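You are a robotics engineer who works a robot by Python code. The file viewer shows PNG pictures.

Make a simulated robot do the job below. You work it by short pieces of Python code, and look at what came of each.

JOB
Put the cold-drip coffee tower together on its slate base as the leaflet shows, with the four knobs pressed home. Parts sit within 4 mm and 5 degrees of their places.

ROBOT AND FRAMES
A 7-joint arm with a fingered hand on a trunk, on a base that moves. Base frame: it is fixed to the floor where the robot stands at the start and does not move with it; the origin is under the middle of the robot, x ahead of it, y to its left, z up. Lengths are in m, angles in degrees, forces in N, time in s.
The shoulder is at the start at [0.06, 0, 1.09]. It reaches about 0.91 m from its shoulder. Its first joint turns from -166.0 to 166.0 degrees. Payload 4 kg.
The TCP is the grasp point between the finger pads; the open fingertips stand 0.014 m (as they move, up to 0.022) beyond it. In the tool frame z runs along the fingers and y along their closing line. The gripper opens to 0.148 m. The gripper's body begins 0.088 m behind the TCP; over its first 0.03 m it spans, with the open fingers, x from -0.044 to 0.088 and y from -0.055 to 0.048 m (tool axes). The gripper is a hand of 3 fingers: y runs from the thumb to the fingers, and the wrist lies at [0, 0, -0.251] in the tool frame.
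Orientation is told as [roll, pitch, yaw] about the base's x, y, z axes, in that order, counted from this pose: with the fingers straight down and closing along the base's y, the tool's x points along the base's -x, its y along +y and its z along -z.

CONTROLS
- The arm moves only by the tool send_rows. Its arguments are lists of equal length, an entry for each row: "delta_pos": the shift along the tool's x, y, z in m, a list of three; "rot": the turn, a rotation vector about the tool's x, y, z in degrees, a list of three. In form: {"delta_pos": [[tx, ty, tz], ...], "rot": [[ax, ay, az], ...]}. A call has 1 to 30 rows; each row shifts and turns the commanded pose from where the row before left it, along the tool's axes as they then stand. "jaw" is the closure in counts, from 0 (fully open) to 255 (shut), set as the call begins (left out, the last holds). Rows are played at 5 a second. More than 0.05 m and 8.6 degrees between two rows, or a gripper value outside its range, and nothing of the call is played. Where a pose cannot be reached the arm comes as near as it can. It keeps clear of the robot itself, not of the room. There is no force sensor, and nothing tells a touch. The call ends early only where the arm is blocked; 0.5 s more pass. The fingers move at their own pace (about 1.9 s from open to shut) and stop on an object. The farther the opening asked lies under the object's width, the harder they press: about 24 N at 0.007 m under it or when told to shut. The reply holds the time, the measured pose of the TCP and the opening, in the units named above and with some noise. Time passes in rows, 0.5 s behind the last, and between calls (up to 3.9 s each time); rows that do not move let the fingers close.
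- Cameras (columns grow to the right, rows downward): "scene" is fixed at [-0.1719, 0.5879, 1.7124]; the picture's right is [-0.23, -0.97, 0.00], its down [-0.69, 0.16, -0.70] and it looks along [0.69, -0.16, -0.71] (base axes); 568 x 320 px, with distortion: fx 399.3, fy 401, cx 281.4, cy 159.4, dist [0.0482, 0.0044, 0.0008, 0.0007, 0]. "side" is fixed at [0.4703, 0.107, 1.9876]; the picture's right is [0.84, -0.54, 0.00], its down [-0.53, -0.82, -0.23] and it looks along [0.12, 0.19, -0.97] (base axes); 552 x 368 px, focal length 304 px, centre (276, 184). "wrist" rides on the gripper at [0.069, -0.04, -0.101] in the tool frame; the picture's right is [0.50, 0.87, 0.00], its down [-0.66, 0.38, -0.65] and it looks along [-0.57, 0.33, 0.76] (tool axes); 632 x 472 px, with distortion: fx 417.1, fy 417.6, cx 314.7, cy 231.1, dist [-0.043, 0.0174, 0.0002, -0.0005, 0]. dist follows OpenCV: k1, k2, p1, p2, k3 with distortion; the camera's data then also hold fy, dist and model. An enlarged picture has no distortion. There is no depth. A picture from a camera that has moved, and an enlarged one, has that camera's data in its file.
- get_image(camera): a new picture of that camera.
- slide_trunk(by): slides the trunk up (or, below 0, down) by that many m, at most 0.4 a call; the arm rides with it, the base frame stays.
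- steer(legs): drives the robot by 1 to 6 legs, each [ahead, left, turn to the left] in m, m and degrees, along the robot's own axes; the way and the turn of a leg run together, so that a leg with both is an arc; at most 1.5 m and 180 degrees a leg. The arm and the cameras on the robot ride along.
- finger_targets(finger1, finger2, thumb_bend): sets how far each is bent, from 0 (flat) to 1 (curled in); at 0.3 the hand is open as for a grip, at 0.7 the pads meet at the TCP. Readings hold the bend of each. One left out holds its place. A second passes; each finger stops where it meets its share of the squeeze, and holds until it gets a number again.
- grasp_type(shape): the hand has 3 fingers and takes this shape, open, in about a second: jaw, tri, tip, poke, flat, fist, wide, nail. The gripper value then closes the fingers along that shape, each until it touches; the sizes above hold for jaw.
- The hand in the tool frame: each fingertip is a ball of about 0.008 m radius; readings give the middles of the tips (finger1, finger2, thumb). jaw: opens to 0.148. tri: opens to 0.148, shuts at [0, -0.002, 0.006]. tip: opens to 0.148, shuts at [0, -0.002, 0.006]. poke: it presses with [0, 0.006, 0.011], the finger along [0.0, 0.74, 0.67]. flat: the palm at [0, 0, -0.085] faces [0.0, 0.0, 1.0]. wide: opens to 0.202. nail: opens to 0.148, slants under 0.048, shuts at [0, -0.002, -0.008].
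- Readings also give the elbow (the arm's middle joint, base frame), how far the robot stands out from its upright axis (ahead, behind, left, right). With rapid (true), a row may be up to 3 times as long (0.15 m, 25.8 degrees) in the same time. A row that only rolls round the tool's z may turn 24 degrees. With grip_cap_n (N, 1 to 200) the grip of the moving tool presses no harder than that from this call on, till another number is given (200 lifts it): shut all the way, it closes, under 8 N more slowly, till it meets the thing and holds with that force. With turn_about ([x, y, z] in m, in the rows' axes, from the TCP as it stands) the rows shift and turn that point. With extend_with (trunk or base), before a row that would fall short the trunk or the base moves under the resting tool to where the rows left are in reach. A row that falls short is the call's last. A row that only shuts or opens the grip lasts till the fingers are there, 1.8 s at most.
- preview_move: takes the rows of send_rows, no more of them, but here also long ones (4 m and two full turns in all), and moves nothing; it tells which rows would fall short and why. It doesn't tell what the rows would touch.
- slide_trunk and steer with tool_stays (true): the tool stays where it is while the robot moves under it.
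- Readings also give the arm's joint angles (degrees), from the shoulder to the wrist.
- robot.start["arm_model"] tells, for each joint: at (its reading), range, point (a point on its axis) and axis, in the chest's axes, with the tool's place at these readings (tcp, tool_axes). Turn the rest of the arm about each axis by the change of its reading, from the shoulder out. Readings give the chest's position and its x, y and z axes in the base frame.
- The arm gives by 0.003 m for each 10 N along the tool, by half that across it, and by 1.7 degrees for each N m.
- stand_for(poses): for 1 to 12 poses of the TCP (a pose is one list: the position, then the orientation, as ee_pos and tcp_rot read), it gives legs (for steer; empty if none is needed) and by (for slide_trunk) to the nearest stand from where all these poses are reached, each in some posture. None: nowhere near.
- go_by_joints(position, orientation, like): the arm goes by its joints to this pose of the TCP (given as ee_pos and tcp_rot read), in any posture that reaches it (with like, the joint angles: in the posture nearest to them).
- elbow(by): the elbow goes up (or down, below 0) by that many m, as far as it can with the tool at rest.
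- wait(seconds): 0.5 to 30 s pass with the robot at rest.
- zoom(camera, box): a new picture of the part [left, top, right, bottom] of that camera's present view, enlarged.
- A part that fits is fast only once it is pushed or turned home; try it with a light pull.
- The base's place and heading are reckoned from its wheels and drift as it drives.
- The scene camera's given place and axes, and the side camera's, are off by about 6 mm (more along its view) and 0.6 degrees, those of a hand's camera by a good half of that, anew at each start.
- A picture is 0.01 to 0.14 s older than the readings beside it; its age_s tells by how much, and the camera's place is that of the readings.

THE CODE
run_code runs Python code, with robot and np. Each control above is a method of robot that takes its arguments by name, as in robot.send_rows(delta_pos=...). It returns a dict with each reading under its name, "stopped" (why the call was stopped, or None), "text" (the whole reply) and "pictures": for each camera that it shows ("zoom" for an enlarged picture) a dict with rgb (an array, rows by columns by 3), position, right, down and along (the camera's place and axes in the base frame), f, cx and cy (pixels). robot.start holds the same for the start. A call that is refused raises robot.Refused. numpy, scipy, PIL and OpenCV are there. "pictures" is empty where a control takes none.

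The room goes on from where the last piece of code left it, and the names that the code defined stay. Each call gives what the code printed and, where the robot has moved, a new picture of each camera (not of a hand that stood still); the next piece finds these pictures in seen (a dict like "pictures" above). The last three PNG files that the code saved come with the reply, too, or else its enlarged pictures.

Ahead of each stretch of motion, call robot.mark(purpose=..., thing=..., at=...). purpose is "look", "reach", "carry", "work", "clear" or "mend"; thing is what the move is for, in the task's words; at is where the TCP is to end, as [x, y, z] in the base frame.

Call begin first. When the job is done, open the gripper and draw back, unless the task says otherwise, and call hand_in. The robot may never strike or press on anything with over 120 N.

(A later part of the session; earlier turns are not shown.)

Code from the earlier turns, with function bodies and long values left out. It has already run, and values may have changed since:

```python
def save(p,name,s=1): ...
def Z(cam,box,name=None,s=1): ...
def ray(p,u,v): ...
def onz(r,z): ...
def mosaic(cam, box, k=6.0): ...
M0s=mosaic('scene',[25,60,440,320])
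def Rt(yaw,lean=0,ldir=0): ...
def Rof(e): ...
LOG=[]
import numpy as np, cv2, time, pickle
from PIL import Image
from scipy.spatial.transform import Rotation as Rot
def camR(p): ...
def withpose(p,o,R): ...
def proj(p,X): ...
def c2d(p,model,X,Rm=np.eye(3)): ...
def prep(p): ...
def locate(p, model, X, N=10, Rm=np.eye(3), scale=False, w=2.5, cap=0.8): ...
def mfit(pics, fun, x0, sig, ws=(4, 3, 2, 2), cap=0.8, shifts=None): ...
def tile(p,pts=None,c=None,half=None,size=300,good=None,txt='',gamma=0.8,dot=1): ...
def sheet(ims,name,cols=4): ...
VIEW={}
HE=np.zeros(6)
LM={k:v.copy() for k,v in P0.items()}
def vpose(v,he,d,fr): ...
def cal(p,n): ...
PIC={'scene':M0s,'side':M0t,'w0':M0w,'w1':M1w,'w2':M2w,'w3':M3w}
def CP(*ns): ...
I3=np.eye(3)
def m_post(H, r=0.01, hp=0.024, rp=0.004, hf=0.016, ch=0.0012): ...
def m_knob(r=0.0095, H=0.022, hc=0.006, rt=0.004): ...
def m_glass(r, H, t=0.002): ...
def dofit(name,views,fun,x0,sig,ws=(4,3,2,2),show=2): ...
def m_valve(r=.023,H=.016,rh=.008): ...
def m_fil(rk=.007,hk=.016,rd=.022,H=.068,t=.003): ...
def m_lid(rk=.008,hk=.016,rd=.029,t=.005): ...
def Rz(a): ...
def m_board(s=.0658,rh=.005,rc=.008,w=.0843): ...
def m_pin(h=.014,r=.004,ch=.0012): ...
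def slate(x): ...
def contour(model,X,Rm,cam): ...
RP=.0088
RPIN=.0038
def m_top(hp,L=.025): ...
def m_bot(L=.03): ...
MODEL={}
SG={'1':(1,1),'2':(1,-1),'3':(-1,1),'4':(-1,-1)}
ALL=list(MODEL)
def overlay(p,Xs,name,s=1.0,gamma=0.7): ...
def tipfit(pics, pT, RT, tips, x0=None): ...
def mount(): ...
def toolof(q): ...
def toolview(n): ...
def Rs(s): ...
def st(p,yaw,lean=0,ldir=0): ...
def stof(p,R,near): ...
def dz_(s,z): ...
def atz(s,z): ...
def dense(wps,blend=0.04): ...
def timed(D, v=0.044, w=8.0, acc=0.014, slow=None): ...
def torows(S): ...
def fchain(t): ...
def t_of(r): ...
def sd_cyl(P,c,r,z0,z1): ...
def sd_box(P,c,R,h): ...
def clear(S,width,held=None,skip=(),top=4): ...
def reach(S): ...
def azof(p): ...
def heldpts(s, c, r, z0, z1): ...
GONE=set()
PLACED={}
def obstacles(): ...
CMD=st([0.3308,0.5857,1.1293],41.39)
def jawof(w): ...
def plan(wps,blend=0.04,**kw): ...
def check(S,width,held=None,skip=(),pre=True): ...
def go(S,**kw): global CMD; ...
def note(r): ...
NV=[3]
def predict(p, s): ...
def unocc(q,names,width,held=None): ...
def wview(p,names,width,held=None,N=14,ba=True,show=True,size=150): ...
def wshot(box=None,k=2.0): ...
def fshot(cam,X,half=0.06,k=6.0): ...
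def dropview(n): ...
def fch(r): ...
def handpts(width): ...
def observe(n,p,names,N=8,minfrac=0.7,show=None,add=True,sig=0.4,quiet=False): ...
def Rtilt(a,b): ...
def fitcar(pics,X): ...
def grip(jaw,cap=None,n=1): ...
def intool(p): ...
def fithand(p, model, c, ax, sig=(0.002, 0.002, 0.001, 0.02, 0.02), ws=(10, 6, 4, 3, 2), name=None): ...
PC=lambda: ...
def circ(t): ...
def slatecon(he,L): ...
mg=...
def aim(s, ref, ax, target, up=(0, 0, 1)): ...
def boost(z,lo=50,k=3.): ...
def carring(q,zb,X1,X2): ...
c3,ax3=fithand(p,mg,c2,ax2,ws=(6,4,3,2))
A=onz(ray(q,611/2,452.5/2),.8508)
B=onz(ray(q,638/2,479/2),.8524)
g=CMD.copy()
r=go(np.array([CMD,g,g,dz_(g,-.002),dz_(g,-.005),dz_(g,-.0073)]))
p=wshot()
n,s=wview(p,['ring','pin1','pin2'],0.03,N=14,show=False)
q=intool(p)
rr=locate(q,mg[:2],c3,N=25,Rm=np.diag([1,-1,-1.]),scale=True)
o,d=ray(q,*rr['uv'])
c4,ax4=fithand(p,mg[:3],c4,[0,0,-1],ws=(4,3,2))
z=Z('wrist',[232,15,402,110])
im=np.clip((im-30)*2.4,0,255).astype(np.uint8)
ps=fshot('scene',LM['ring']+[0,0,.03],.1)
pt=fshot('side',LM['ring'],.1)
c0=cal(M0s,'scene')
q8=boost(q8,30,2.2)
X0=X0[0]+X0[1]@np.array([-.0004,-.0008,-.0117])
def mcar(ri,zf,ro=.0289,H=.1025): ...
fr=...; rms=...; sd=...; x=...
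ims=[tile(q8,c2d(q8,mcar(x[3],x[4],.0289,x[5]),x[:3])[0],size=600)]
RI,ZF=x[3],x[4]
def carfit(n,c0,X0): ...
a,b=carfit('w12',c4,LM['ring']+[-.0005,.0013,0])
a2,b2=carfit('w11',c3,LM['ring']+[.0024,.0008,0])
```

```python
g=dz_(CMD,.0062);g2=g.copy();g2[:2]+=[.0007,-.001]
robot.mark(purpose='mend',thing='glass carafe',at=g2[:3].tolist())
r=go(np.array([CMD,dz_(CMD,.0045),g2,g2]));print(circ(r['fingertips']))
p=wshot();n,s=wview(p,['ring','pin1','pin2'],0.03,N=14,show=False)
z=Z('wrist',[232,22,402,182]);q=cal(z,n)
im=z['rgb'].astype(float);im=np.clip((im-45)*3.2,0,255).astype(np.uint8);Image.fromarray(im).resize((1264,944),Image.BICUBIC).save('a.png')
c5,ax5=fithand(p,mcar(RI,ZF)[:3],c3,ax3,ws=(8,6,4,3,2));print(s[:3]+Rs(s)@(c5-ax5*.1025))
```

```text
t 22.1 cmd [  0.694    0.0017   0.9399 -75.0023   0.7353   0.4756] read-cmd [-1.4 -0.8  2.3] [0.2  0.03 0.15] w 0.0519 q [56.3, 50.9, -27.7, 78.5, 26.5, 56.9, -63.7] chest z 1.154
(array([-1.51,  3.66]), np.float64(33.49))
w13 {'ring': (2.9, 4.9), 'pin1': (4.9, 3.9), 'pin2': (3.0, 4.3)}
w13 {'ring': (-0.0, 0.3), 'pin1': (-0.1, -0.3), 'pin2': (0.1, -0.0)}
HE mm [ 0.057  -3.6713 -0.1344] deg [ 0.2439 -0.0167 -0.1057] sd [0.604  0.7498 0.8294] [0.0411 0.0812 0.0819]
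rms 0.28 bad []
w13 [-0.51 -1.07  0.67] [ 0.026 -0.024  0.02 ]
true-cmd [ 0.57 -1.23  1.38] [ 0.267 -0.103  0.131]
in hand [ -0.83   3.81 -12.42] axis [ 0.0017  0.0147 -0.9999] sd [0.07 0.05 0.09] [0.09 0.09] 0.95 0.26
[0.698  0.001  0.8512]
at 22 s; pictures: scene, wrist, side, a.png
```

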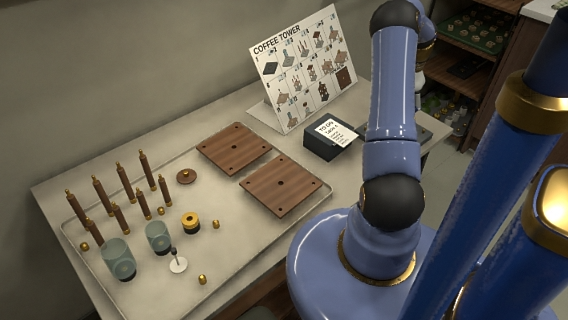

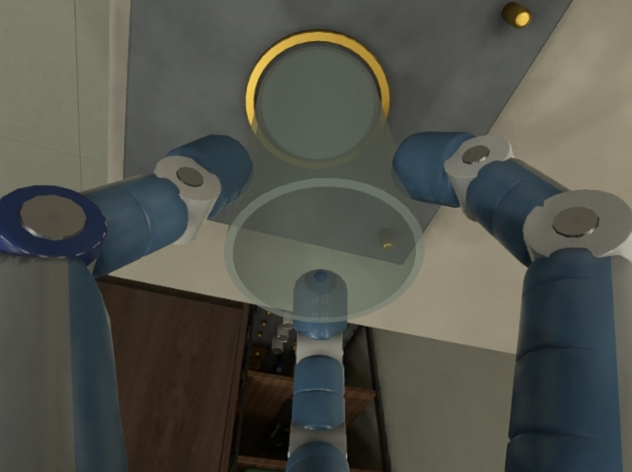

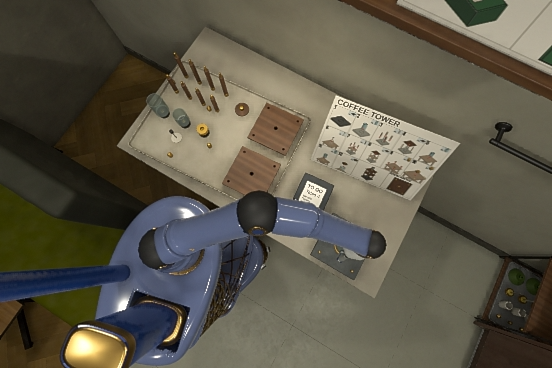

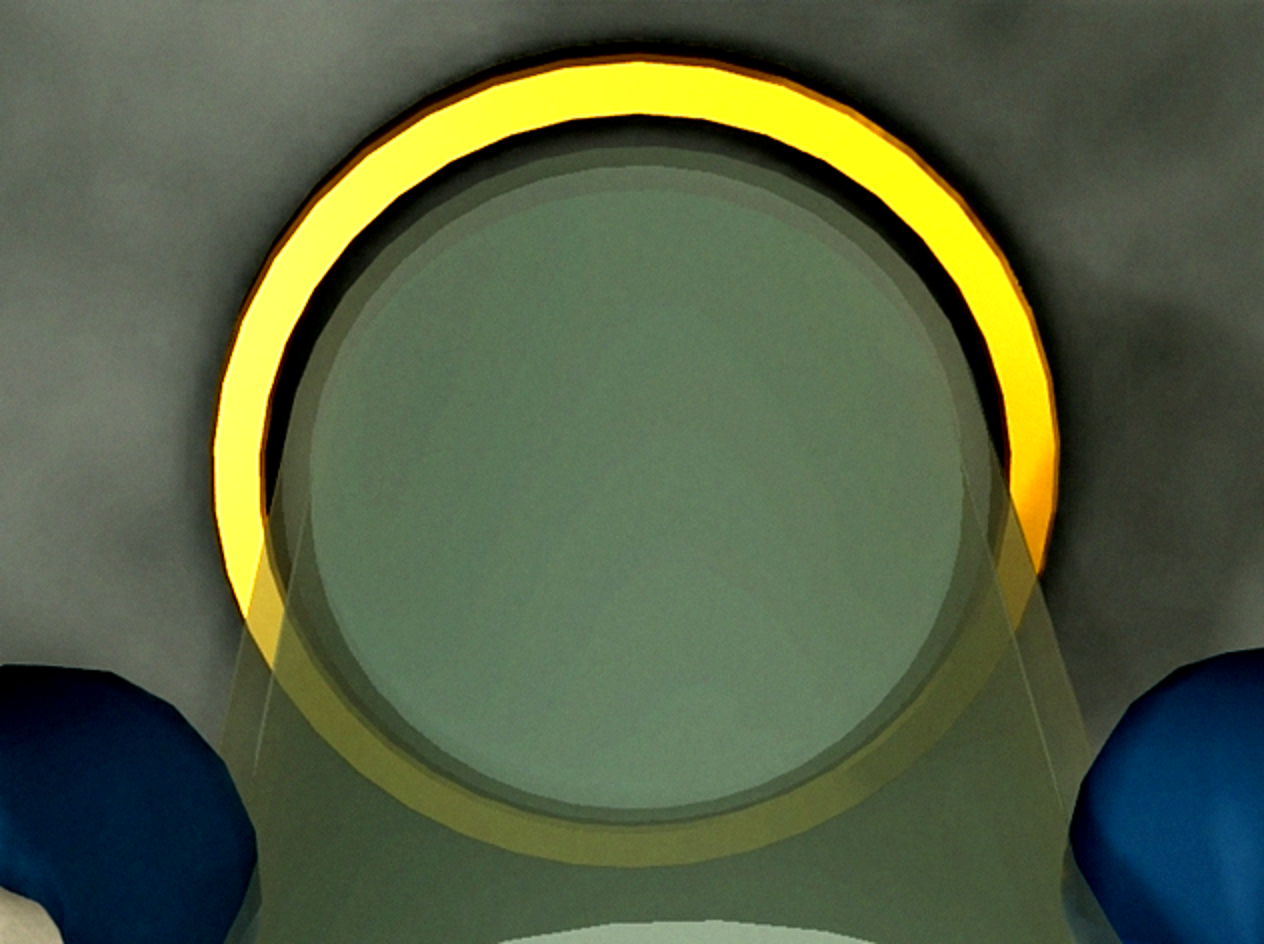

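```python
robot.mark(purpose='carry',thing='glass carafe',at=dz_(CMD,-.007)[:3].tolist())
z0=r['ee_pos'][2]
r=go(np.array([CMD,dz_(CMD,-.002),dz_(CMD,-.004)]));print('followed',(z0-r['ee_pos'][2])*1e3)
if z0-r['ee_pos'][2]>.003:
    r=go(np.array([CMD,dz_(CMD,-.0028)]));print('followed',(z0-r['ee_pos'][2])*1e3)
p=wshot();n,s=wview(p,['ring','pin1','pin2'],0.03,N=14,show=False)
z=Z('wrist',[232,22,402,182]);im=z['rgb'].astype(float);im=np.clip((im-45)*3.2,0,255).astype(np.uint8);Image.fromarray(im).save('a.png')
c6,ax6=fithand(p,mcar(RI,ZF)[:3],c5,ax5,ws=(8,6,4,3,2));print(s[:3]+Rs(s)@(c6-ax6*.1025))
```

```text
t 22.8 cmd [  0.694    0.0017   0.9359 -75.0023   0.7353   0.4756] read-cmd [ 0.  -1.3  1.6] [0.2  0.03 0.15] w 0.0522 q [56.4, 51.2, -27.5, 78.5, 26.6, 56.5, -63.7] chest z 1.1541
followed 4.7000000000000375
t 23.4 cmd [  0.694    0.0017   0.9331 -75.0023   0.7353   0.4756] read-cmd [-1.1 -1.3  3.9] [ 0.3   0.08 -0.05] w 0.0522 q [56.4, 51.2, -27.4, 78.7, 26.7, 56.1, -63.8] chest z 1.1542
followed 5.199999999999982
w14 {'ring': (4.0, 2.0), 'pin1': (5.3, 1.9), 'pin2': (3.3, 1.6)}
w14 {'ring': (-0.1, 0.0), 'pin1': (-0.0, -0.1), 'pin2': (-0.0, -0.2)}
HE mm [ 0.032  -3.6764 -0.1444] deg [ 0.243  -0.0098 -0.1166] sd [0.6034 0.7494 0.8292] [0.0408 0.0806 0.0811]
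rms 0.28 bad []
w14 [-0.74 -0.47  0.26] [ 0.002 -0.011 -0.009]
true-cmd [ 0.38 -0.88  4.  ] [0.235 0.054 0.064]
in hand [ -0.58   3.98 -13.05] axis [ 0.0054  0.0146 -0.9999] sd [0.07 0.05 0.09] [0.09 0.08] 0.94 0.24
[0.6983 0.0012 0.8477]
at 23 s; pictures: scene, wrist, side, a.png
```

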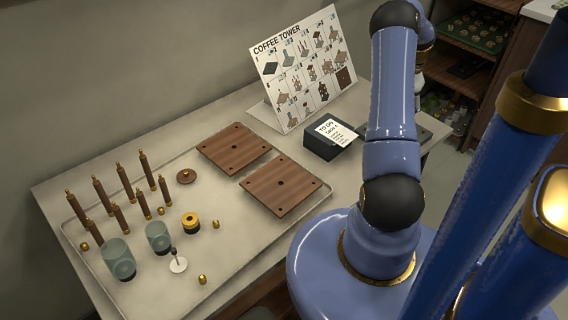

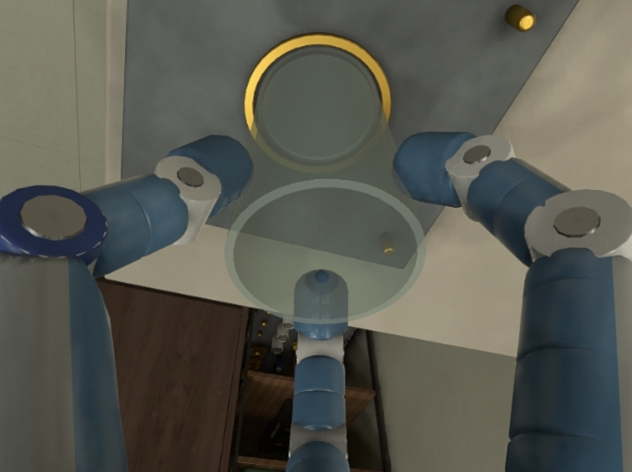

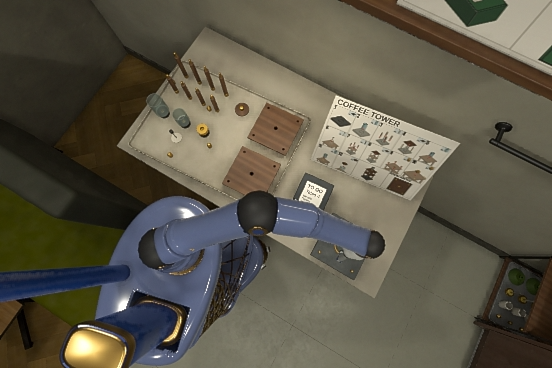

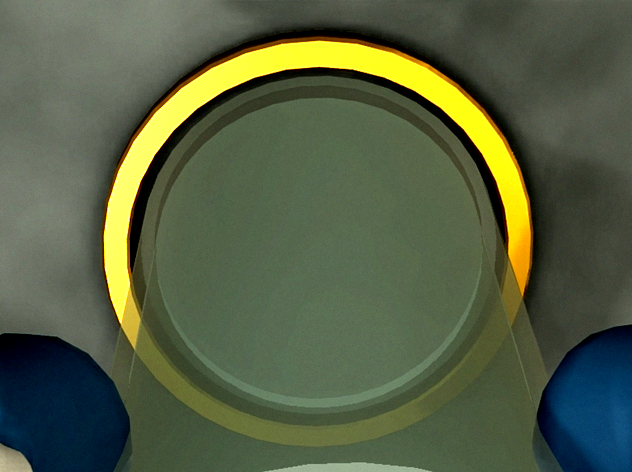

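```python
for n_ in VIEW:
    if 'cmd' in VIEW[n_]:
        cm=VIEW[n_]['cmd'];e=stof(*toolview(n_),cm[3])-cm;L=LOG[VIEW[n_]['log']];m=stof(np.array(L['ee_pos']),Rof(L['tcp_rot']),cm[3])-cm
        print(n_,(e[:3]*1e3).round(1),e[3:].round(2),'| read',(m[:3]*1e3).round(1),m[3:].round(2))
q=cal(p,n);prep(p)
x,sd,fr,rms=mfit([cal(PIC[v],v) for v in('w14','w13','w11','w0','scene')],lambda x:[(m_pin(x[3],x[4],.0011),x[:3],I3)],[*LM['pin1'],.0141,.0038],[.001,.001,.001,.003,.0005],(3,2,2));print(x,sd,fr,LM['pin1'])
sheet([tile(cal(PIC[v],v),c2d(cal(PIC[v],v),m_pin(x[3],x[4],.0011),x[:3])[0],size=250) for v in('w14','w0','scene')],'a.png')
PLACED['carafe']=[('c',LM['ring'].copy(),.029,.84,.9505)]
def postgrasp(k,yaw,lean=0,below=.021,ldir=None):
    hp=.0232 if k[0]=='L' else .0204
    P=LM[k]-[0,0,hp+below];ld=azof(P) if ldir is None else ldir
    s=st(P,yaw,lean,ld);s[:3]-=Rs(s)@[0,0,.006];return s
g=postgrasp('L4',31);print(g,reach([g]))
h=dz_(g,.066)
S=plan([dz_(CMD,.002),atz(CMD,1.02),st([.62,.35,1.05],-15),atz(h,1.04),h],[.001,.04,.15,.03]);check(S,0.085);check(timed(dense([h,g])),.045,skip=['L4'])
```

```text
w7 [ 1.2 -0.6  0.5] [-0.02  0.3   0.15] | read [-0.5 -2.   0.3] [-0.1   0.15  0.17]
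w8 [1.1 0.2 0.9] [-0.16  0.14 -0.07] | read [ 0.  -0.2  1.1] [-0.22  0.16  0.1 ]
w9 [-1.3 -2.4  1.7] [ 0.17  0.02 -0.35] | read [-2.  -3.1 -0.2] [ 0.2   0.2  -0.36]
w10 [-1.1 -1.7  6.8] [0.3  0.21 0.03] | read [-1.5 -1.7  6.8] [ 0.3   0.2  -0.12]
w11 [ 0.3 -1.5  1.6] [0.24 0.01 0.18] | read [-1.2 -1.6  1.8] [0.2  0.03 0.15]
w12 [ 0.8 -2.4  6.2] [0.28 0.12 0.26] | read [-0.7 -1.9  6. ] [0.2  0.12 0.17]
w13 [ 0.7 -1.1  1.5] [ 0.27 -0.1   0.13] | read [-1.4 -0.8  2.3] [0.2  0.03 0.15]
w14 [ 0.4 -0.9  4. ] [0.24 0.05 0.06] | read [-1.1 -1.3  3.9] [ 0.3   0.08 -0.05]
[0.727  0.0897 0.8587 0.0137 0.0039] [0.0001 0.     0.0002 0.0002 0.    ] 0.9647058823529412 [0.7271 0.0897 0.859 ]
[ 0.6496  0.7756  0.9421 31.      0.      0.    ] [0.6499]
rows 23 reach 0.439..0.658 psi -43..-17 clear [(8.5, 'carafe', 0, 29), (42.5, 'L4', 23, 44), (49.8, 'L3', 23, 29), (58.3, 'S4', 23, 14)]
rows 5 reach 0.650..0.657 psi -17..-17 clear [(34.5, 'S4', 5, 8), (37.2, 'L3', 3, 28), (45.1, 'S3', 5, 6), (93.1, 'L2', 5, 48)]
at 23 s; pictures: a.png
```

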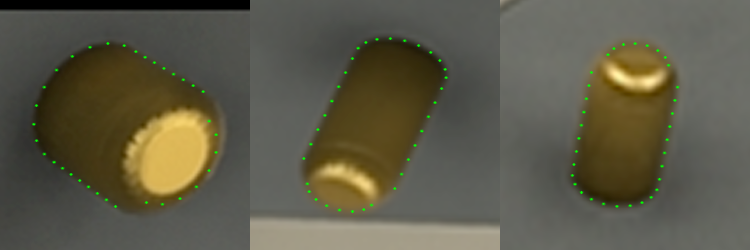

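```python
MODEL.update({'pin'+i:[('side',.0039,-.014,-.0016,8),('ring',.0023,0,'all',12),('ring',.0039,-.014,'front',10)] for i in '1234'})
def release(width,up,thing,ease=.002,wait=2):
    top=dz_(CMD,up);robot.mark(purpose='clear',thing=thing,at=top[:3].tolist())
    a=dz_(CMD,ease);S=np.r_[[CMD],np.linspace(CMD,a,wait+1)[1:],timed(dense([a,top]))[1:]]
    return go(S,jaw=jawof(width),grip_cap_n=200)
r=release(.082,.06,'glass carafe')
g=postgrasp('L4',19,3);h=dz_(g,.064)
S=plan([st([.64,.2,1.04],-40),atz(h,1.04),h],[.15,.035]);check(S,0.06);check(timed(dense([h,g])),.045,skip=['L4'])
robot.mark(purpose='reach',thing='long post',at=g[:3].tolist())
r=go(S,jaw=jawof(.045))
p=wshot();save(p,'a.png',.7)
TRAY=[k for k in ALL if k[0] in 'ABLSk' or k in('lid','valve','g1top','g2top','filtop','filbot')]
n,s=wview(p,TRAY,0.045)
```

```text
t 26.1 cmd [  0.694    0.0017   0.9931 -75.0023   0.7353   0.4756] read-cmd [-0.7 -0.9  1.7] [ 0.2  -0.07  0.12] w 0.0808 q [55.8, 46.4, -28.9, 76.5, 24.1, 62.8, -62.0] chest z 1.1541
rows 22 reach 0.444..0.645 psi -43..-29 clear [(28.0, 'carafe', 0, 29), (30.0, 'L4', 22, 14), (38.7, 'L3', 22, 14), (64.8, 'S4', 22, 14)]
rows 4 reach 0.636..0.644 psi -29..-29 clear [(29.9, 'L3', 3, 10), (41.5, 'S4', 4, 8), (42.5, 'S3', 4, 6), (86.2, 'L2', 4, 6)]
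t 31.0 cmd [ 0.6494  0.7754  1.0061 19.      1.9937  2.2416] read-cmd [-0.1  0.   2.6] [ 0.03  0.1  -0.04] w 0.0447 q [-7.8, 60.5, -2.4, 41.3, 1.9, 75.2, -61.4] chest z 1.1544
w15 {'L1b': (5.1, 2.1), 'L2b': (4.5, 2.1), 'L3b': (3.8, 1.9), 'L4': (4.3, 6.2), 'L4b': (3.1, 1.6)}
w15 {'L1b': (-0.1, -0.2), 'L2b': (-0.1, -0.2), 'L3b': (-0.1, -0.2), 'L4': (0.3, -0.6), 'L4b': (0.0, -0.3)}
HE mm [ 0.1473 -3.7949 -0.2519] deg [ 0.2206  0.0069 -0.1316] sd [0.5738 0.7338 0.8205] [0.0393 0.0731 0.0731]
rms 0.28 bad []
w15 [-0.51 -1.21  1.06] [-0.046 -0.02   0.014]
true-cmd [0.12 0.35 1.25] [ 0.043  0.18  -0.051]
at 31 s; pictures: scene, wrist, side, a.png, v.png
```

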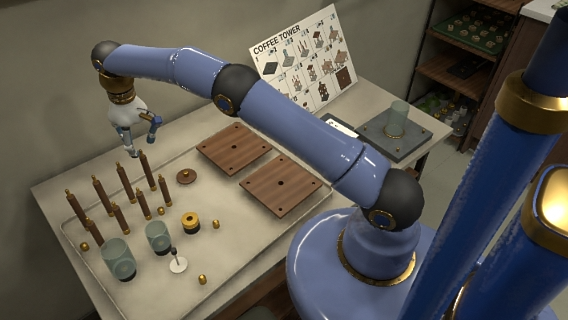

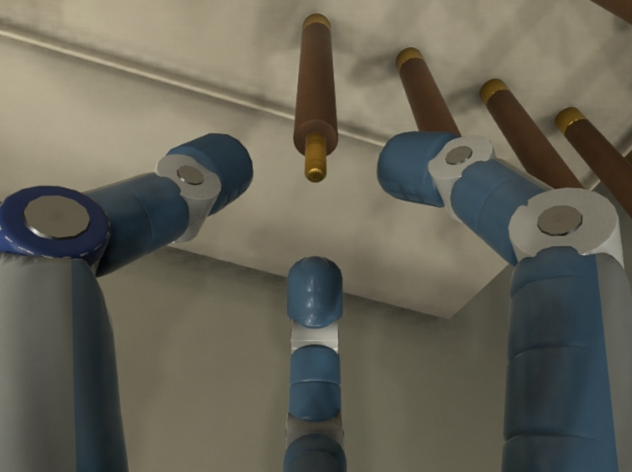

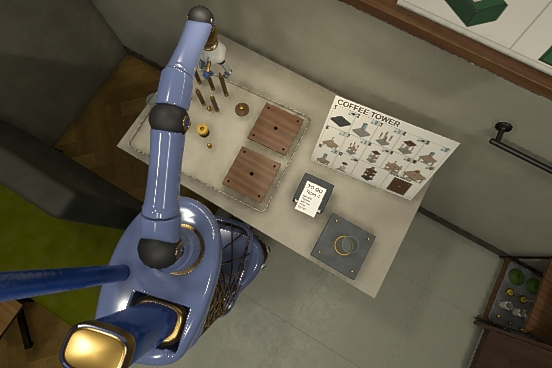

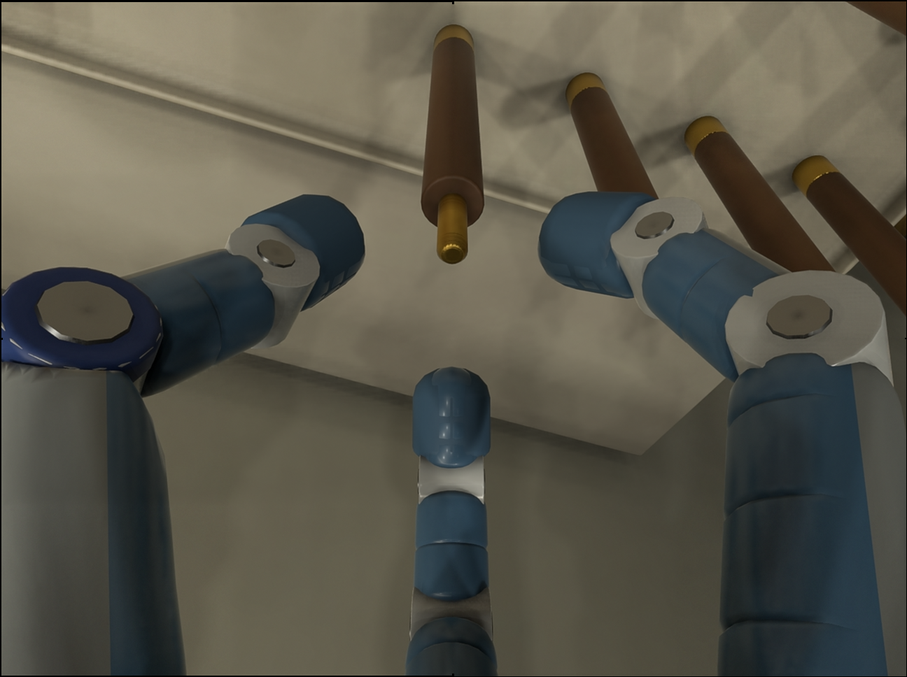

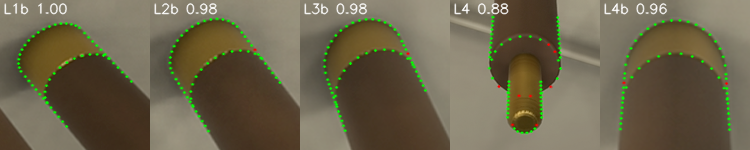

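```python
def centre_on(P,s,c=(0,0,.006)):
    # commanded state, same orientation, that puts the hand's point c on P
    g=CMD.copy();g[:3]+=np.asarray(P)-(s[:3]+Rs(s)@np.array(c));return g
def mpost(H,hp,gap=None):  # origin: the post's bottom
    top=H-hp
    return [('ring',RP,0,'front',18),('ring',RP,.0175,'front',14),('side',RP,.001,top-.045,30),('ring',RP,top-.0004,'back',12),('side',RPIN,top+.008,H-.0015,8),('ring',.0023,H,'all',10)]
HL,HS=.1565,.1239
g=centre_on(LM['L4']-[0,0,.0232+.021],s)
S=plan([dz_(g,.04),g],.02,v=.025,acc=.008)
r=go(S)
p=wshot();n,s=wview(p,[k for k in TRAY if k!='L4'],0.045,show=False)
b0=Rs(s).T@(LM['L4b']-s[:3]);ax0=Rs(s).T@[0,0,1]
b,ax=fithand(p,mpost(HL,.0232),b0,ax0,sig=(.001,.001,.0005,.003,.003),ws=(5,4,3,2),name='a.png');print('at tips',(b+ax*((.006-b[2])/ax[2]))*1e3,b0,ax0)
```

```text
t 32.7 cmd [ 0.6489  0.7754  0.9412 19.      1.9937  2.2416] read-cmd [-0.6 -1.3  1.4] [ 0.03  0.1  -0.04] w 0.0447 q [-7.7, 63.8, -2.0, 46.3, 1.8, 66.8, -61.4] chest z 1.1544
w16 {'L1b': (5.5, -1.0), 'L2b': (5.2, -0.8), 'L3b': (4.7, -0.8), 'L4b': (4.6, -0.7)}
w16 {'L1b': (0.0, -0.1), 'L2b': (-0.2, 0.0), 'L3b': (-0.2, 0.0), 'L4b': (-0.2, 0.2)}
HE mm [ 0.1842 -3.9005 -0.3443] deg [ 0.2213  0.0213 -0.1493] sd [0.5603 0.7255 0.8155] [0.0392 0.0699 0.0692]
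rms 0.28 bad []
w16 [-0.74  0.01  0.31] [-0.004 -0.033  0.022]
true-cmd [0.39 0.28 1.64] [ 0.076  0.149 -0.021]
in hand [  6.44  -2.59 119.01] axis [-0.0462  0.0225 -0.9987] sd [0.11 0.08 0.29] [0.11 0.07] 0.82 0.41
at tips [ 1.2128 -0.0408  6.    ] [ 0.0063 -0.0025  0.1193] [-0.048   0.0244 -0.9985]
at 33 s; pictures: scene, wrist, side, a.png
```

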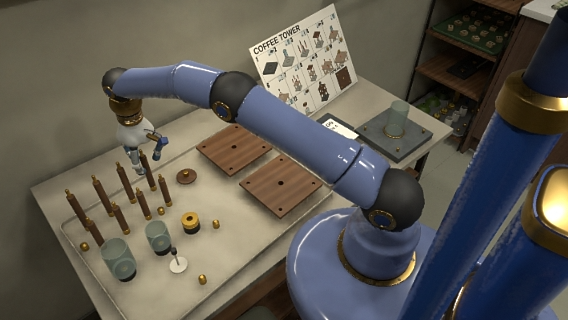

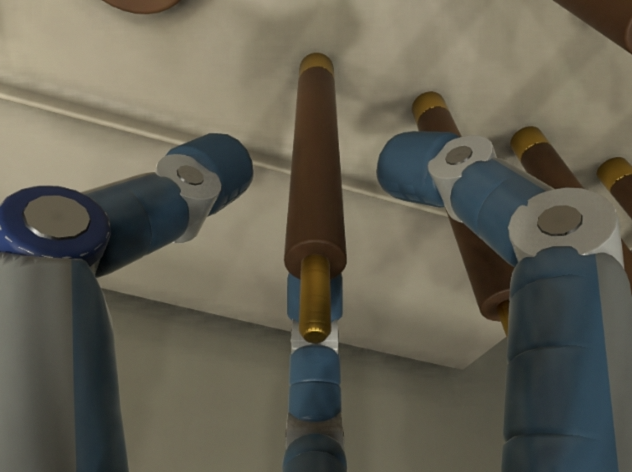

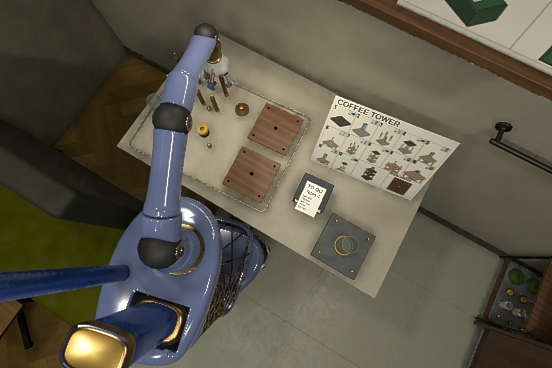

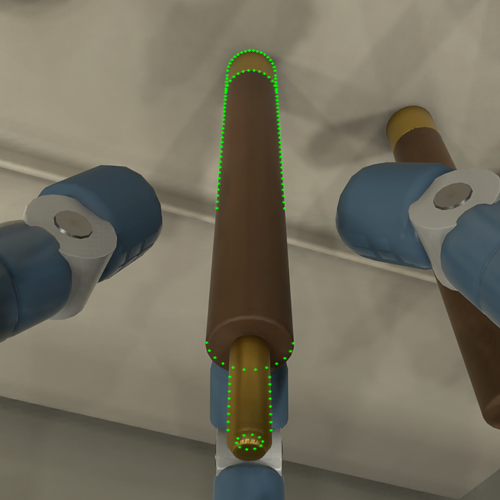

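```python
def mpost2(H,Hw,r,rp,ch,hf,hide=.045):
    return [('ring',r,0,'front',18),('ring',r,hf,'front',14),('side',r,.001,Hw-hide,30),('side',r,Hw-.008,Hw-.001,4),('ring',r,Hw-.0005,'back',16),('side',rp,Hw+.008,H-ch,8),('ring',rp,H-ch,'back',14),('ring',rp,Hw,'front',8)]
vs=['w16','w15','scene','side']
x,sd,fr,rms=mfit(CP(*vs),lambda x:[(mpost2(*x[3:7],.0015,x[7]),x[:3],I3)],[*LM['L4b'],.158,.1335,.0089,.0039,.0175],[.001]*3+[.002,.002,.0005,.0005,.001],(6,4,3,2));print(x*1e3,sd*1e3,fr,rms,LM['L4b'],LM['L4'])
XL=x.copy()
ims=[]
for v in vs[:3]:
    q=cal(PIC[v],v);a=c2d(q,mpost2(*x[3:7],.0015,x[7]),x[:3])[0];ims.append(tile(q,a,c=proj(q,x[:3]+[0,0,.143]),half=q['f']*.025/np.linalg.norm(q['position']-x[:3]-[0,0,.14]),size=400,gamma=.6))
sheet(ims,'a.png')
```

```text
[648.6704 775.8201 823.3798 157.8672 134.4209   8.8865   3.8998  17.4283] [0.0555 0.0582 0.2483 0.273  0.2434 0.0263 0.0421 0.2911] 0.9090909090909091 0.3042403445272437 [0.6486 0.7759 0.8234] [0.6488 0.776  0.9807]
at 33 s; pictures: a.png
```

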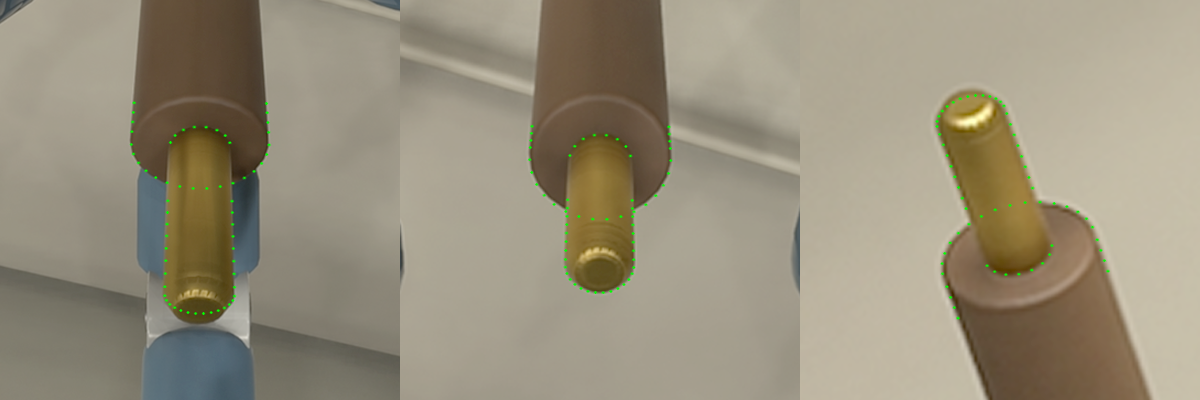

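```python
RP=.00889
def mpost(Hw,H):
    return [('ring',RP,0,'front',18),('ring',RP,.0174,'front',14),('side',RP,.001,Hw-.045,30),('side',RP,Hw-.006,Hw-.001,3),('ring',RP,Hw-.0005,'back',12),('side',.0039,Hw+.008,H-.004,8),('ring',.0024,H,'back',8),('ring',.0039,Hw,'front',8)]
MPL=mpost(.1344,.1593)
g=centre_on(np.r_[LM['L4b'][:2],(s[:3]+Rs(s)@[0,0,.006])[2]],s);print((g-CMD)*1e3)
r=go(np.array([CMD,g,g,g]),jaw=jawof(.010));print(r['fingertips'],circ(r['fingertips']))
p=wshot()
b,ax=fithand(p,MPL,b0-[.0008,0,0],ax0,sig=(.002,.002,.001,.02,.02),ws=(8,6,4,3,2),name='a.png');print('at tips',(b+ax*((.006-b[2])/ax[2]))*1e3,ax0)
```

```text
[-0.9175 -0.0465  0.      0.      0.      0.    ]
t 34.3 cmd [ 0.648   0.7753  0.9412 19.      1.9937  2.2416] read-cmd [-0.4 -0.3  1.8] [ 0.03  0.1  -0.04] w 0.0197 q [-7.8, 63.7, -2.0, 46.5, 1.8, 66.8, -61.3] chest z 1.1544
[[0.0121, 0.0066, 0.0044], [-0.0112, 0.0067, 0.0038], [-0.0003, -0.014, 0.0045]] (array([ 0.42, -0.4 ]), np.float64(13.62))
in hand [  5.06  -2.62 117.92] axis [-0.0378  0.0217 -0.9991] sd [0.12 0.08 0.37] [0.13 0.08] 0.85 0.31
at tips [ 0.8243 -0.1904  6.    ] [-0.048   0.0244 -0.9985]
at 34 s; pictures: scene, wrist, side, a.png
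```

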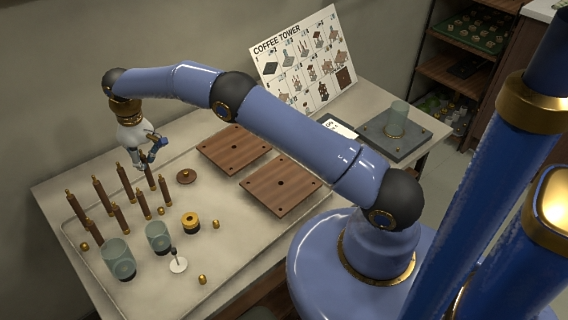

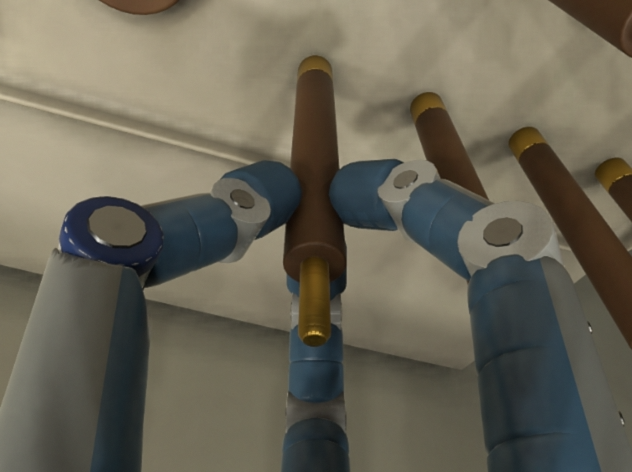

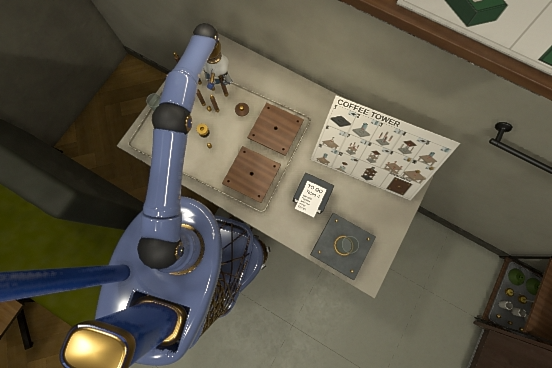

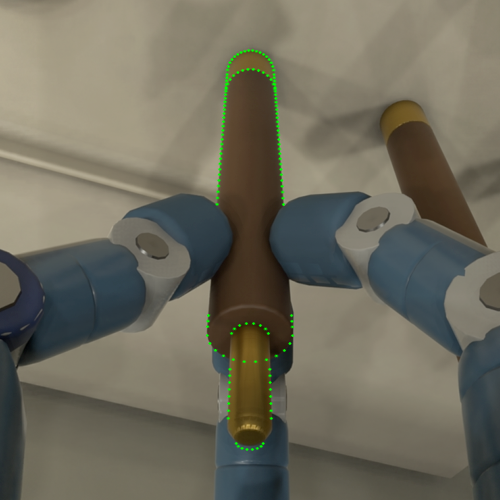

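```python
ERR0=np.array([0,0,.0013,0,0,0])
def heldpost(b,ax,H): return np.array([[*(b+ax*t),.009] for t in np.linspace(.005,H-.06,10)])
def placestate(ref,ax,target,yaw):
    # tool state with about this yaw that holds ax upright and ref on target
    R=Rt(yaw);a=R@ax;v=np.cross(a,[0,0,1]);v=v/np.linalg.norm(v)*np.arcsin(np.linalg.norm(v));R=Rot.from_rotvec(v).as_matrix()@R
    return stof(np.asarray(target)-R@ref,R,yaw)
def drop(k):
    GONE.add(k)
    for m in [k,k+'b']:
        if m in TRAY: TRAY.remove(m)
drop('L4')
tp=LM['pin2'];h=placestate(b,ax,tp+[0,0,.038],azof(tp)-30)-ERR0;print(h)
held=heldpost(b,ax,.159)
S=plan([atz(CMD,1.055),atz(h,1.06),h],[.08,.04]);check(S[2:],0.011,held)
robot.mark(purpose='carry',thing='long post',at=dz_(h,-.052)[:3].tolist())
r=go(S);print(r['fingertips'],circ(r['fingertips']))
p=wshot();save(p,'a.png',.7)
b,ax=fithand(p,MPL,b,ax,sig=(.002,.002,.001,.02,.02),ws=(8,6,4,3,2),name='b.png');print('at tips',(b+ax*((.006-b[2])/ax[2]))*1e3)
n,s=wview(p,['pin'+i for i in '1234']+['ring'],0.011)
```

```text
[  0.7877  -0.0279   1.0139 -59.2341   2.1746  -1.2268]
rows 22 reach 0.521..0.654 psi -32..-27 clear [(27.8, 'tray', 0, 'held'), (33.8, 'printer', 12, 'held'), (37.0, 'L3', 0, 8), (44.7, 'carafe', 19, 'held')]
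t 39.6 cmd [  0.7877  -0.0279   1.0139 -59.2341   2.1746  -1.2268] read-cmd [-1.1 -1.2  0.4] [-0.14 -0.12  0.12] w 0.0196 q [64.6, 64.2, -21.1, 35.0, 19.4, 80.4, -65.9] chest z 1.1551
[[0.0116, 0.0067, 0.0033], [-0.0119, 0.0075, 0.0027], [-0.0003, -0.014, 0.0045]] (array([-0.4 , -0.17]), np.float64(13.83))
in hand [  3.58   1.14 117.88] axis [-0.0301 -0.0154 -0.9994] sd [0.13 0.09 0.41] [0.12 0.08] 0.81 0.27
at tips [ 0.2048 -0.5866  6.    ]
w17 {'pin2': (-0.9, -0.3)}
w17 {'pin2': (-0.0, 0.2)}
HE mm [ 0.1717 -3.894  -0.3358] deg [ 0.221   0.0176 -0.1447] sd [0.5561 0.7237 0.8146] [0.0391 0.0684 0.0668]
rms 0.28 bad []
w17 [0.2  0.09 0.04] [-0.002  0.004  0.002]
true-cmd [ 0.64 -1.36  0.89] [-0.063  0.021  0.132]
at 40 s; pictures: scene, wrist, side, a.png, b.png, v.png
```

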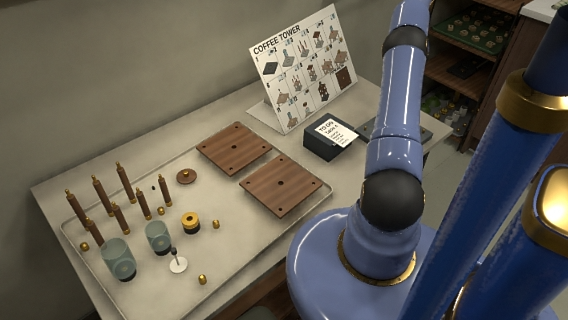

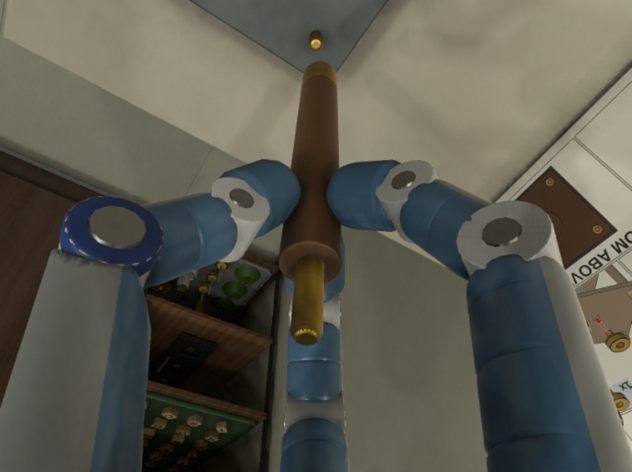

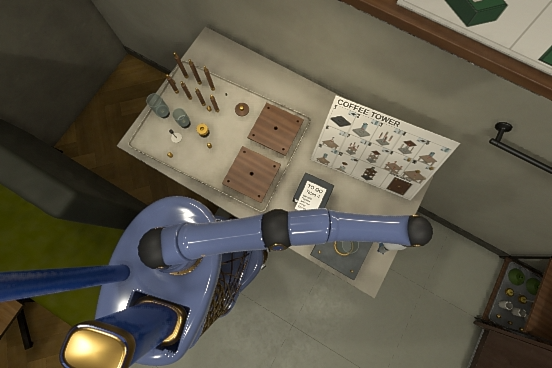

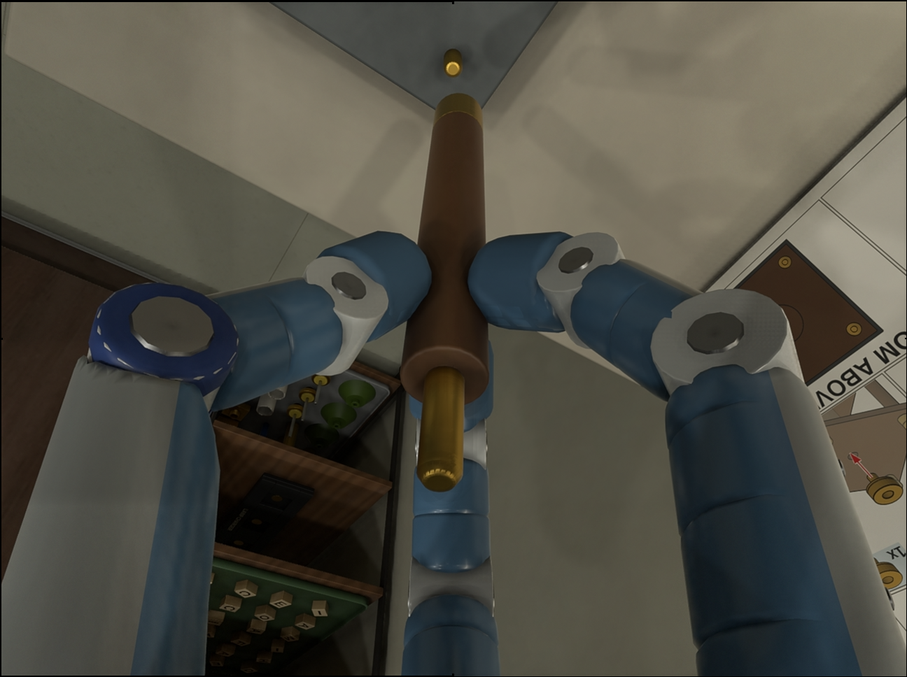

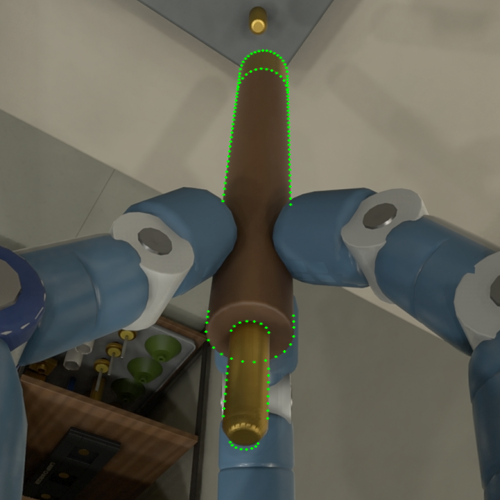

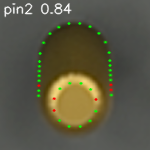

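```python
def gett(p,n,k,N=4):
    q=cal(p,n);prep(p);q['_g']=p['_g'];rr=locate(q,MODEL[k],LM[k],N=N);return onz(ray(q,*rr['uv']),LM[k][2]),rr
def slateR():
    d=LM['pin1']+LM['pin2']-LM['pin3']-LM['pin4'];return Rz(np.arctan2(d[1],d[0]))
def m_corner(sx,sy,w1,w2,z=-.0145,L=.07):
    return [('line',(sx*w1,sy*(w2-L),z),(sx*w1,sy*(w2-.012),z),30),('line',(sx*(w1-L),sy*w2,z),(sx*(w1-.012),sy*w2,z),30)]
def cornerfit(p,n,i,T):
    q=cal(p,n);prep(p);q['_g']=p['_g'];sx,sy=SG[i];R=slateR()
    x,sd,fr,rms=mfit([q],lambda x:[(m_corner(sx,sy,*x),T,R)],[.0243,.0243],[.002,.002],(8,5,3,2));print('corner',x*1e3,fr,rms)
    return m_corner(sx,sy,*x),R
T,rr=gett(p,n,'pin2');print((T-LM['pin2'])*1e3)
cm,cR=cornerfit(p,n,'2',T)
print('bottom-pin',(s[:3]+Rs(s)@b-T)*1e3,'axis',np.degrees(Rs(s)@ax)[:2])
g=aim(s,b,ax,T+[0,0,.004]);print(g-CMD,reach([g]))
S=plan([dz_(g,.014),g],.01,v=.014,acc=.005)
r=go(S);print(r['fingertips'])
def pshot(): 
    robot.get_image(camera='wrist');return mosaic('wrist',[158,0,474,380],2)
def lowcheck(model,b,ax,cm,cR,T,extra=()):
    p=pshot();b,ax=fithand(p,model,b,ax,sig=(.002,.002,.001,.02,.02),ws=(8,6,4,3,2))
    NV[0]+=1;n='w%d'%NV[0];PIC[n]=p
    q=withpose(p,*vpose(dict(o=np.array(p['position']),R=camR(p),kind='w',frame='C'),HE,np.zeros(6),None));prep(p);q['_g']=p['_g']
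    rr=locate(q,cm,T,N=14,Rm=cR);T2=onz(ray(q,*rr['uv']),T[2]);s=stof(*toolof(q),CMD[3])
    B=s[:3]+Rs(s)@b;print('marks',round(rr['frac'],2),round(rr['rms'],2),'shift',(T2-T)*1e3,'part-target',(B-T2)*1e3,'axis',np.degrees(Rs(s)@ax)[:2],'cam-cmd',(s-CMD)[:3]*1e3)
    Rp=Rtilt(*(Rs(s)@ax)[:2]);a=np.r_[rr['pts'],c2d(q,model,B,Rp)[0]]
    for m in extra: a=np.r_[a,c2d(q,m,T2)[0]]
    sheet([tile(q,a,c=proj(q,T2),half=190,size=500,gamma=.6),tile(q,a,c=proj(q,T2),half=55,size=500,gamma=.6)],'a.png')
    return b,ax,s,T2,B
b,ax,s,T2,B=lowcheck(MPL,b,ax,cm,cR,T,[MODEL['pin2'][2:]])
```

```text
[ 0.0963 -0.0574  0.    ]
corner [23.602  23.5127] 0.9333333333333333 0.08996357962922172
bottom-pin [ 4.617  -0.3207 37.7721] axis [-2.0732 -0.8426]
[-0.0004  0.0021 -0.0337  0.0359 -2.0726 -0.8421] [0.651]
t 40.8 cmd [  0.7874  -0.0258   0.9802 -59.1982   0.102   -2.0689] read-cmd [-2.4 -1.   3.2] [ 0.08 -0.04  0.01] w 0.0196 q [63.7, 67.4, -21.5, 34.5, 18.3, 79.1, -64.9] chest z 1.1551
[[0.0116, 0.0067, 0.0033], [-0.0119, 0.0075, 0.0027], [-0.0003, -0.014, 0.0045]]
in hand [  3.44   1.28 117.8 ] axis [-0.0284 -0.0176 -0.9994] sd [0.13 0.09 0.35] [0.12 0.06] 0.89 0.34
marks 0.93 0.17 shift [-0.737  -0.0281  0.    ] part-target [ 0.2426 -0.1384  5.7395] axis [-0.0613  0.1338] cam-cmd [ 0.1566 -1.2485  2.5404]
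at 41 s; pictures: scene, wrist, side, a.png
```

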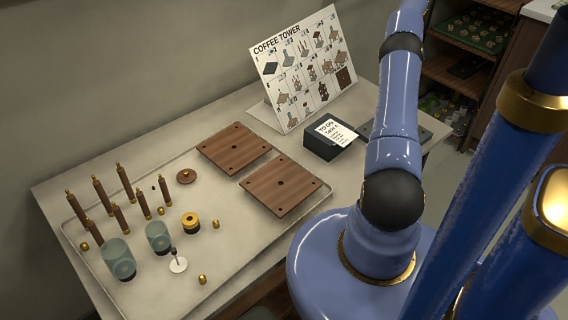

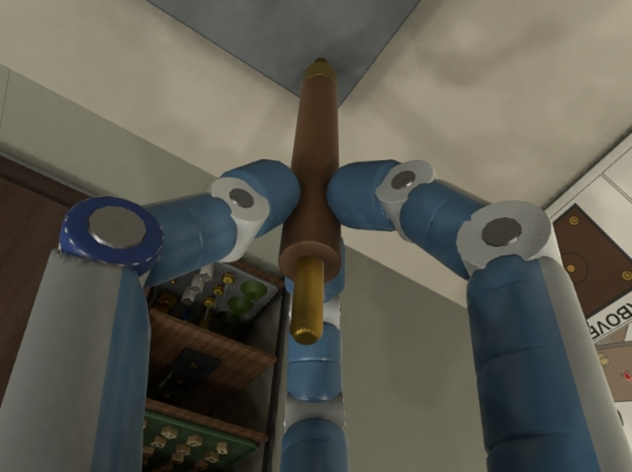

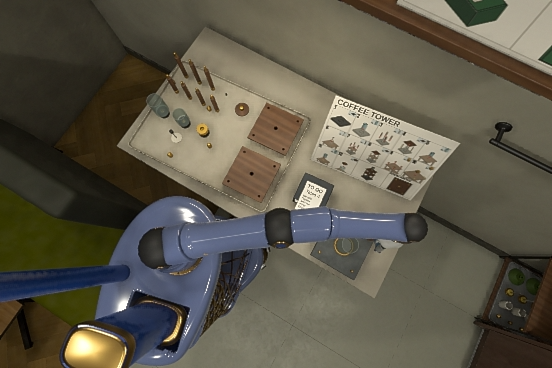

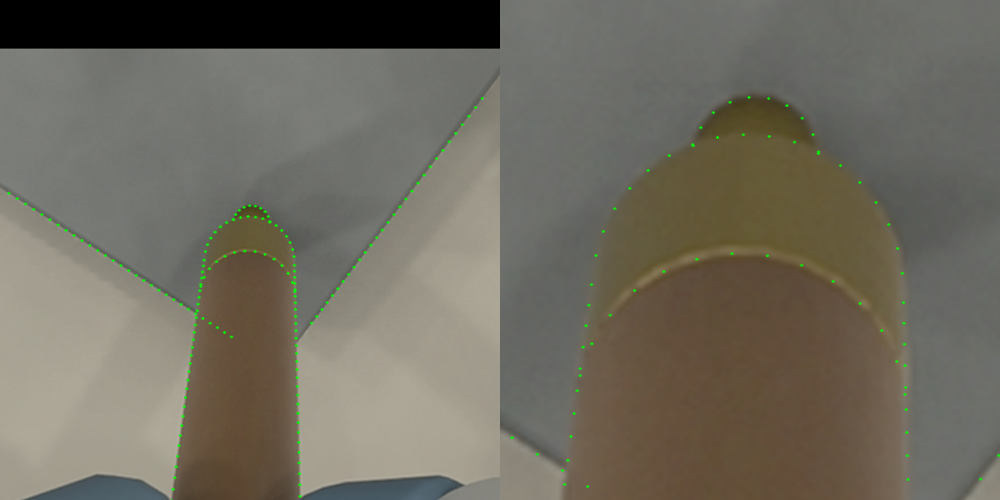

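```python
def lower(dz,dxy=(0,0),v=.006):
    g=CMD.copy();g[:2]+=dxy;e=dz_(g,-dz)
    if np.linalg.norm(dxy)<1e-6: return go(plan([e],v=v,acc=.003))
    return go(plan([dz_(g,-.001),e],.0005,v=v,acc=.003))
r=lower(.0195);print(r['fingertips'])
b2,ax2,s,T2,B=lowcheck(MPL,b,ax,cm,cR,T)
```

```text
t 42.1 cmd [  0.7874  -0.0258   0.9607 -59.1982   0.102   -2.0689] read-cmd [ 0.3 -1.7  3.6] [ 0.08 -0.04  0.01] w 0.0196 q [63.5, 68.1, -21.2, 36.4, 18.4, 76.5, -65.2] chest z 1.1552
[[0.0109, 0.006, 0.0042], [-0.0113, 0.0069, 0.004], [-0.0003, -0.014, 0.0045]]
in hand [  3.35   1.35 117.81] axis [-0.0276 -0.0183 -0.9995] sd [0.12 0.09 0.35] [0.11 0.06] 0.89 0.34
marks 0.98 0.19 shift [-0.4445 -0.4981  0.    ] part-target [ -0.0896   0.2957 -13.292 ] axis [-0.0124  0.1526] cam-cmd [ 0.2233 -1.2407  3.0163]
at 42 s; pictures: scene, wrist, side, a.png
```

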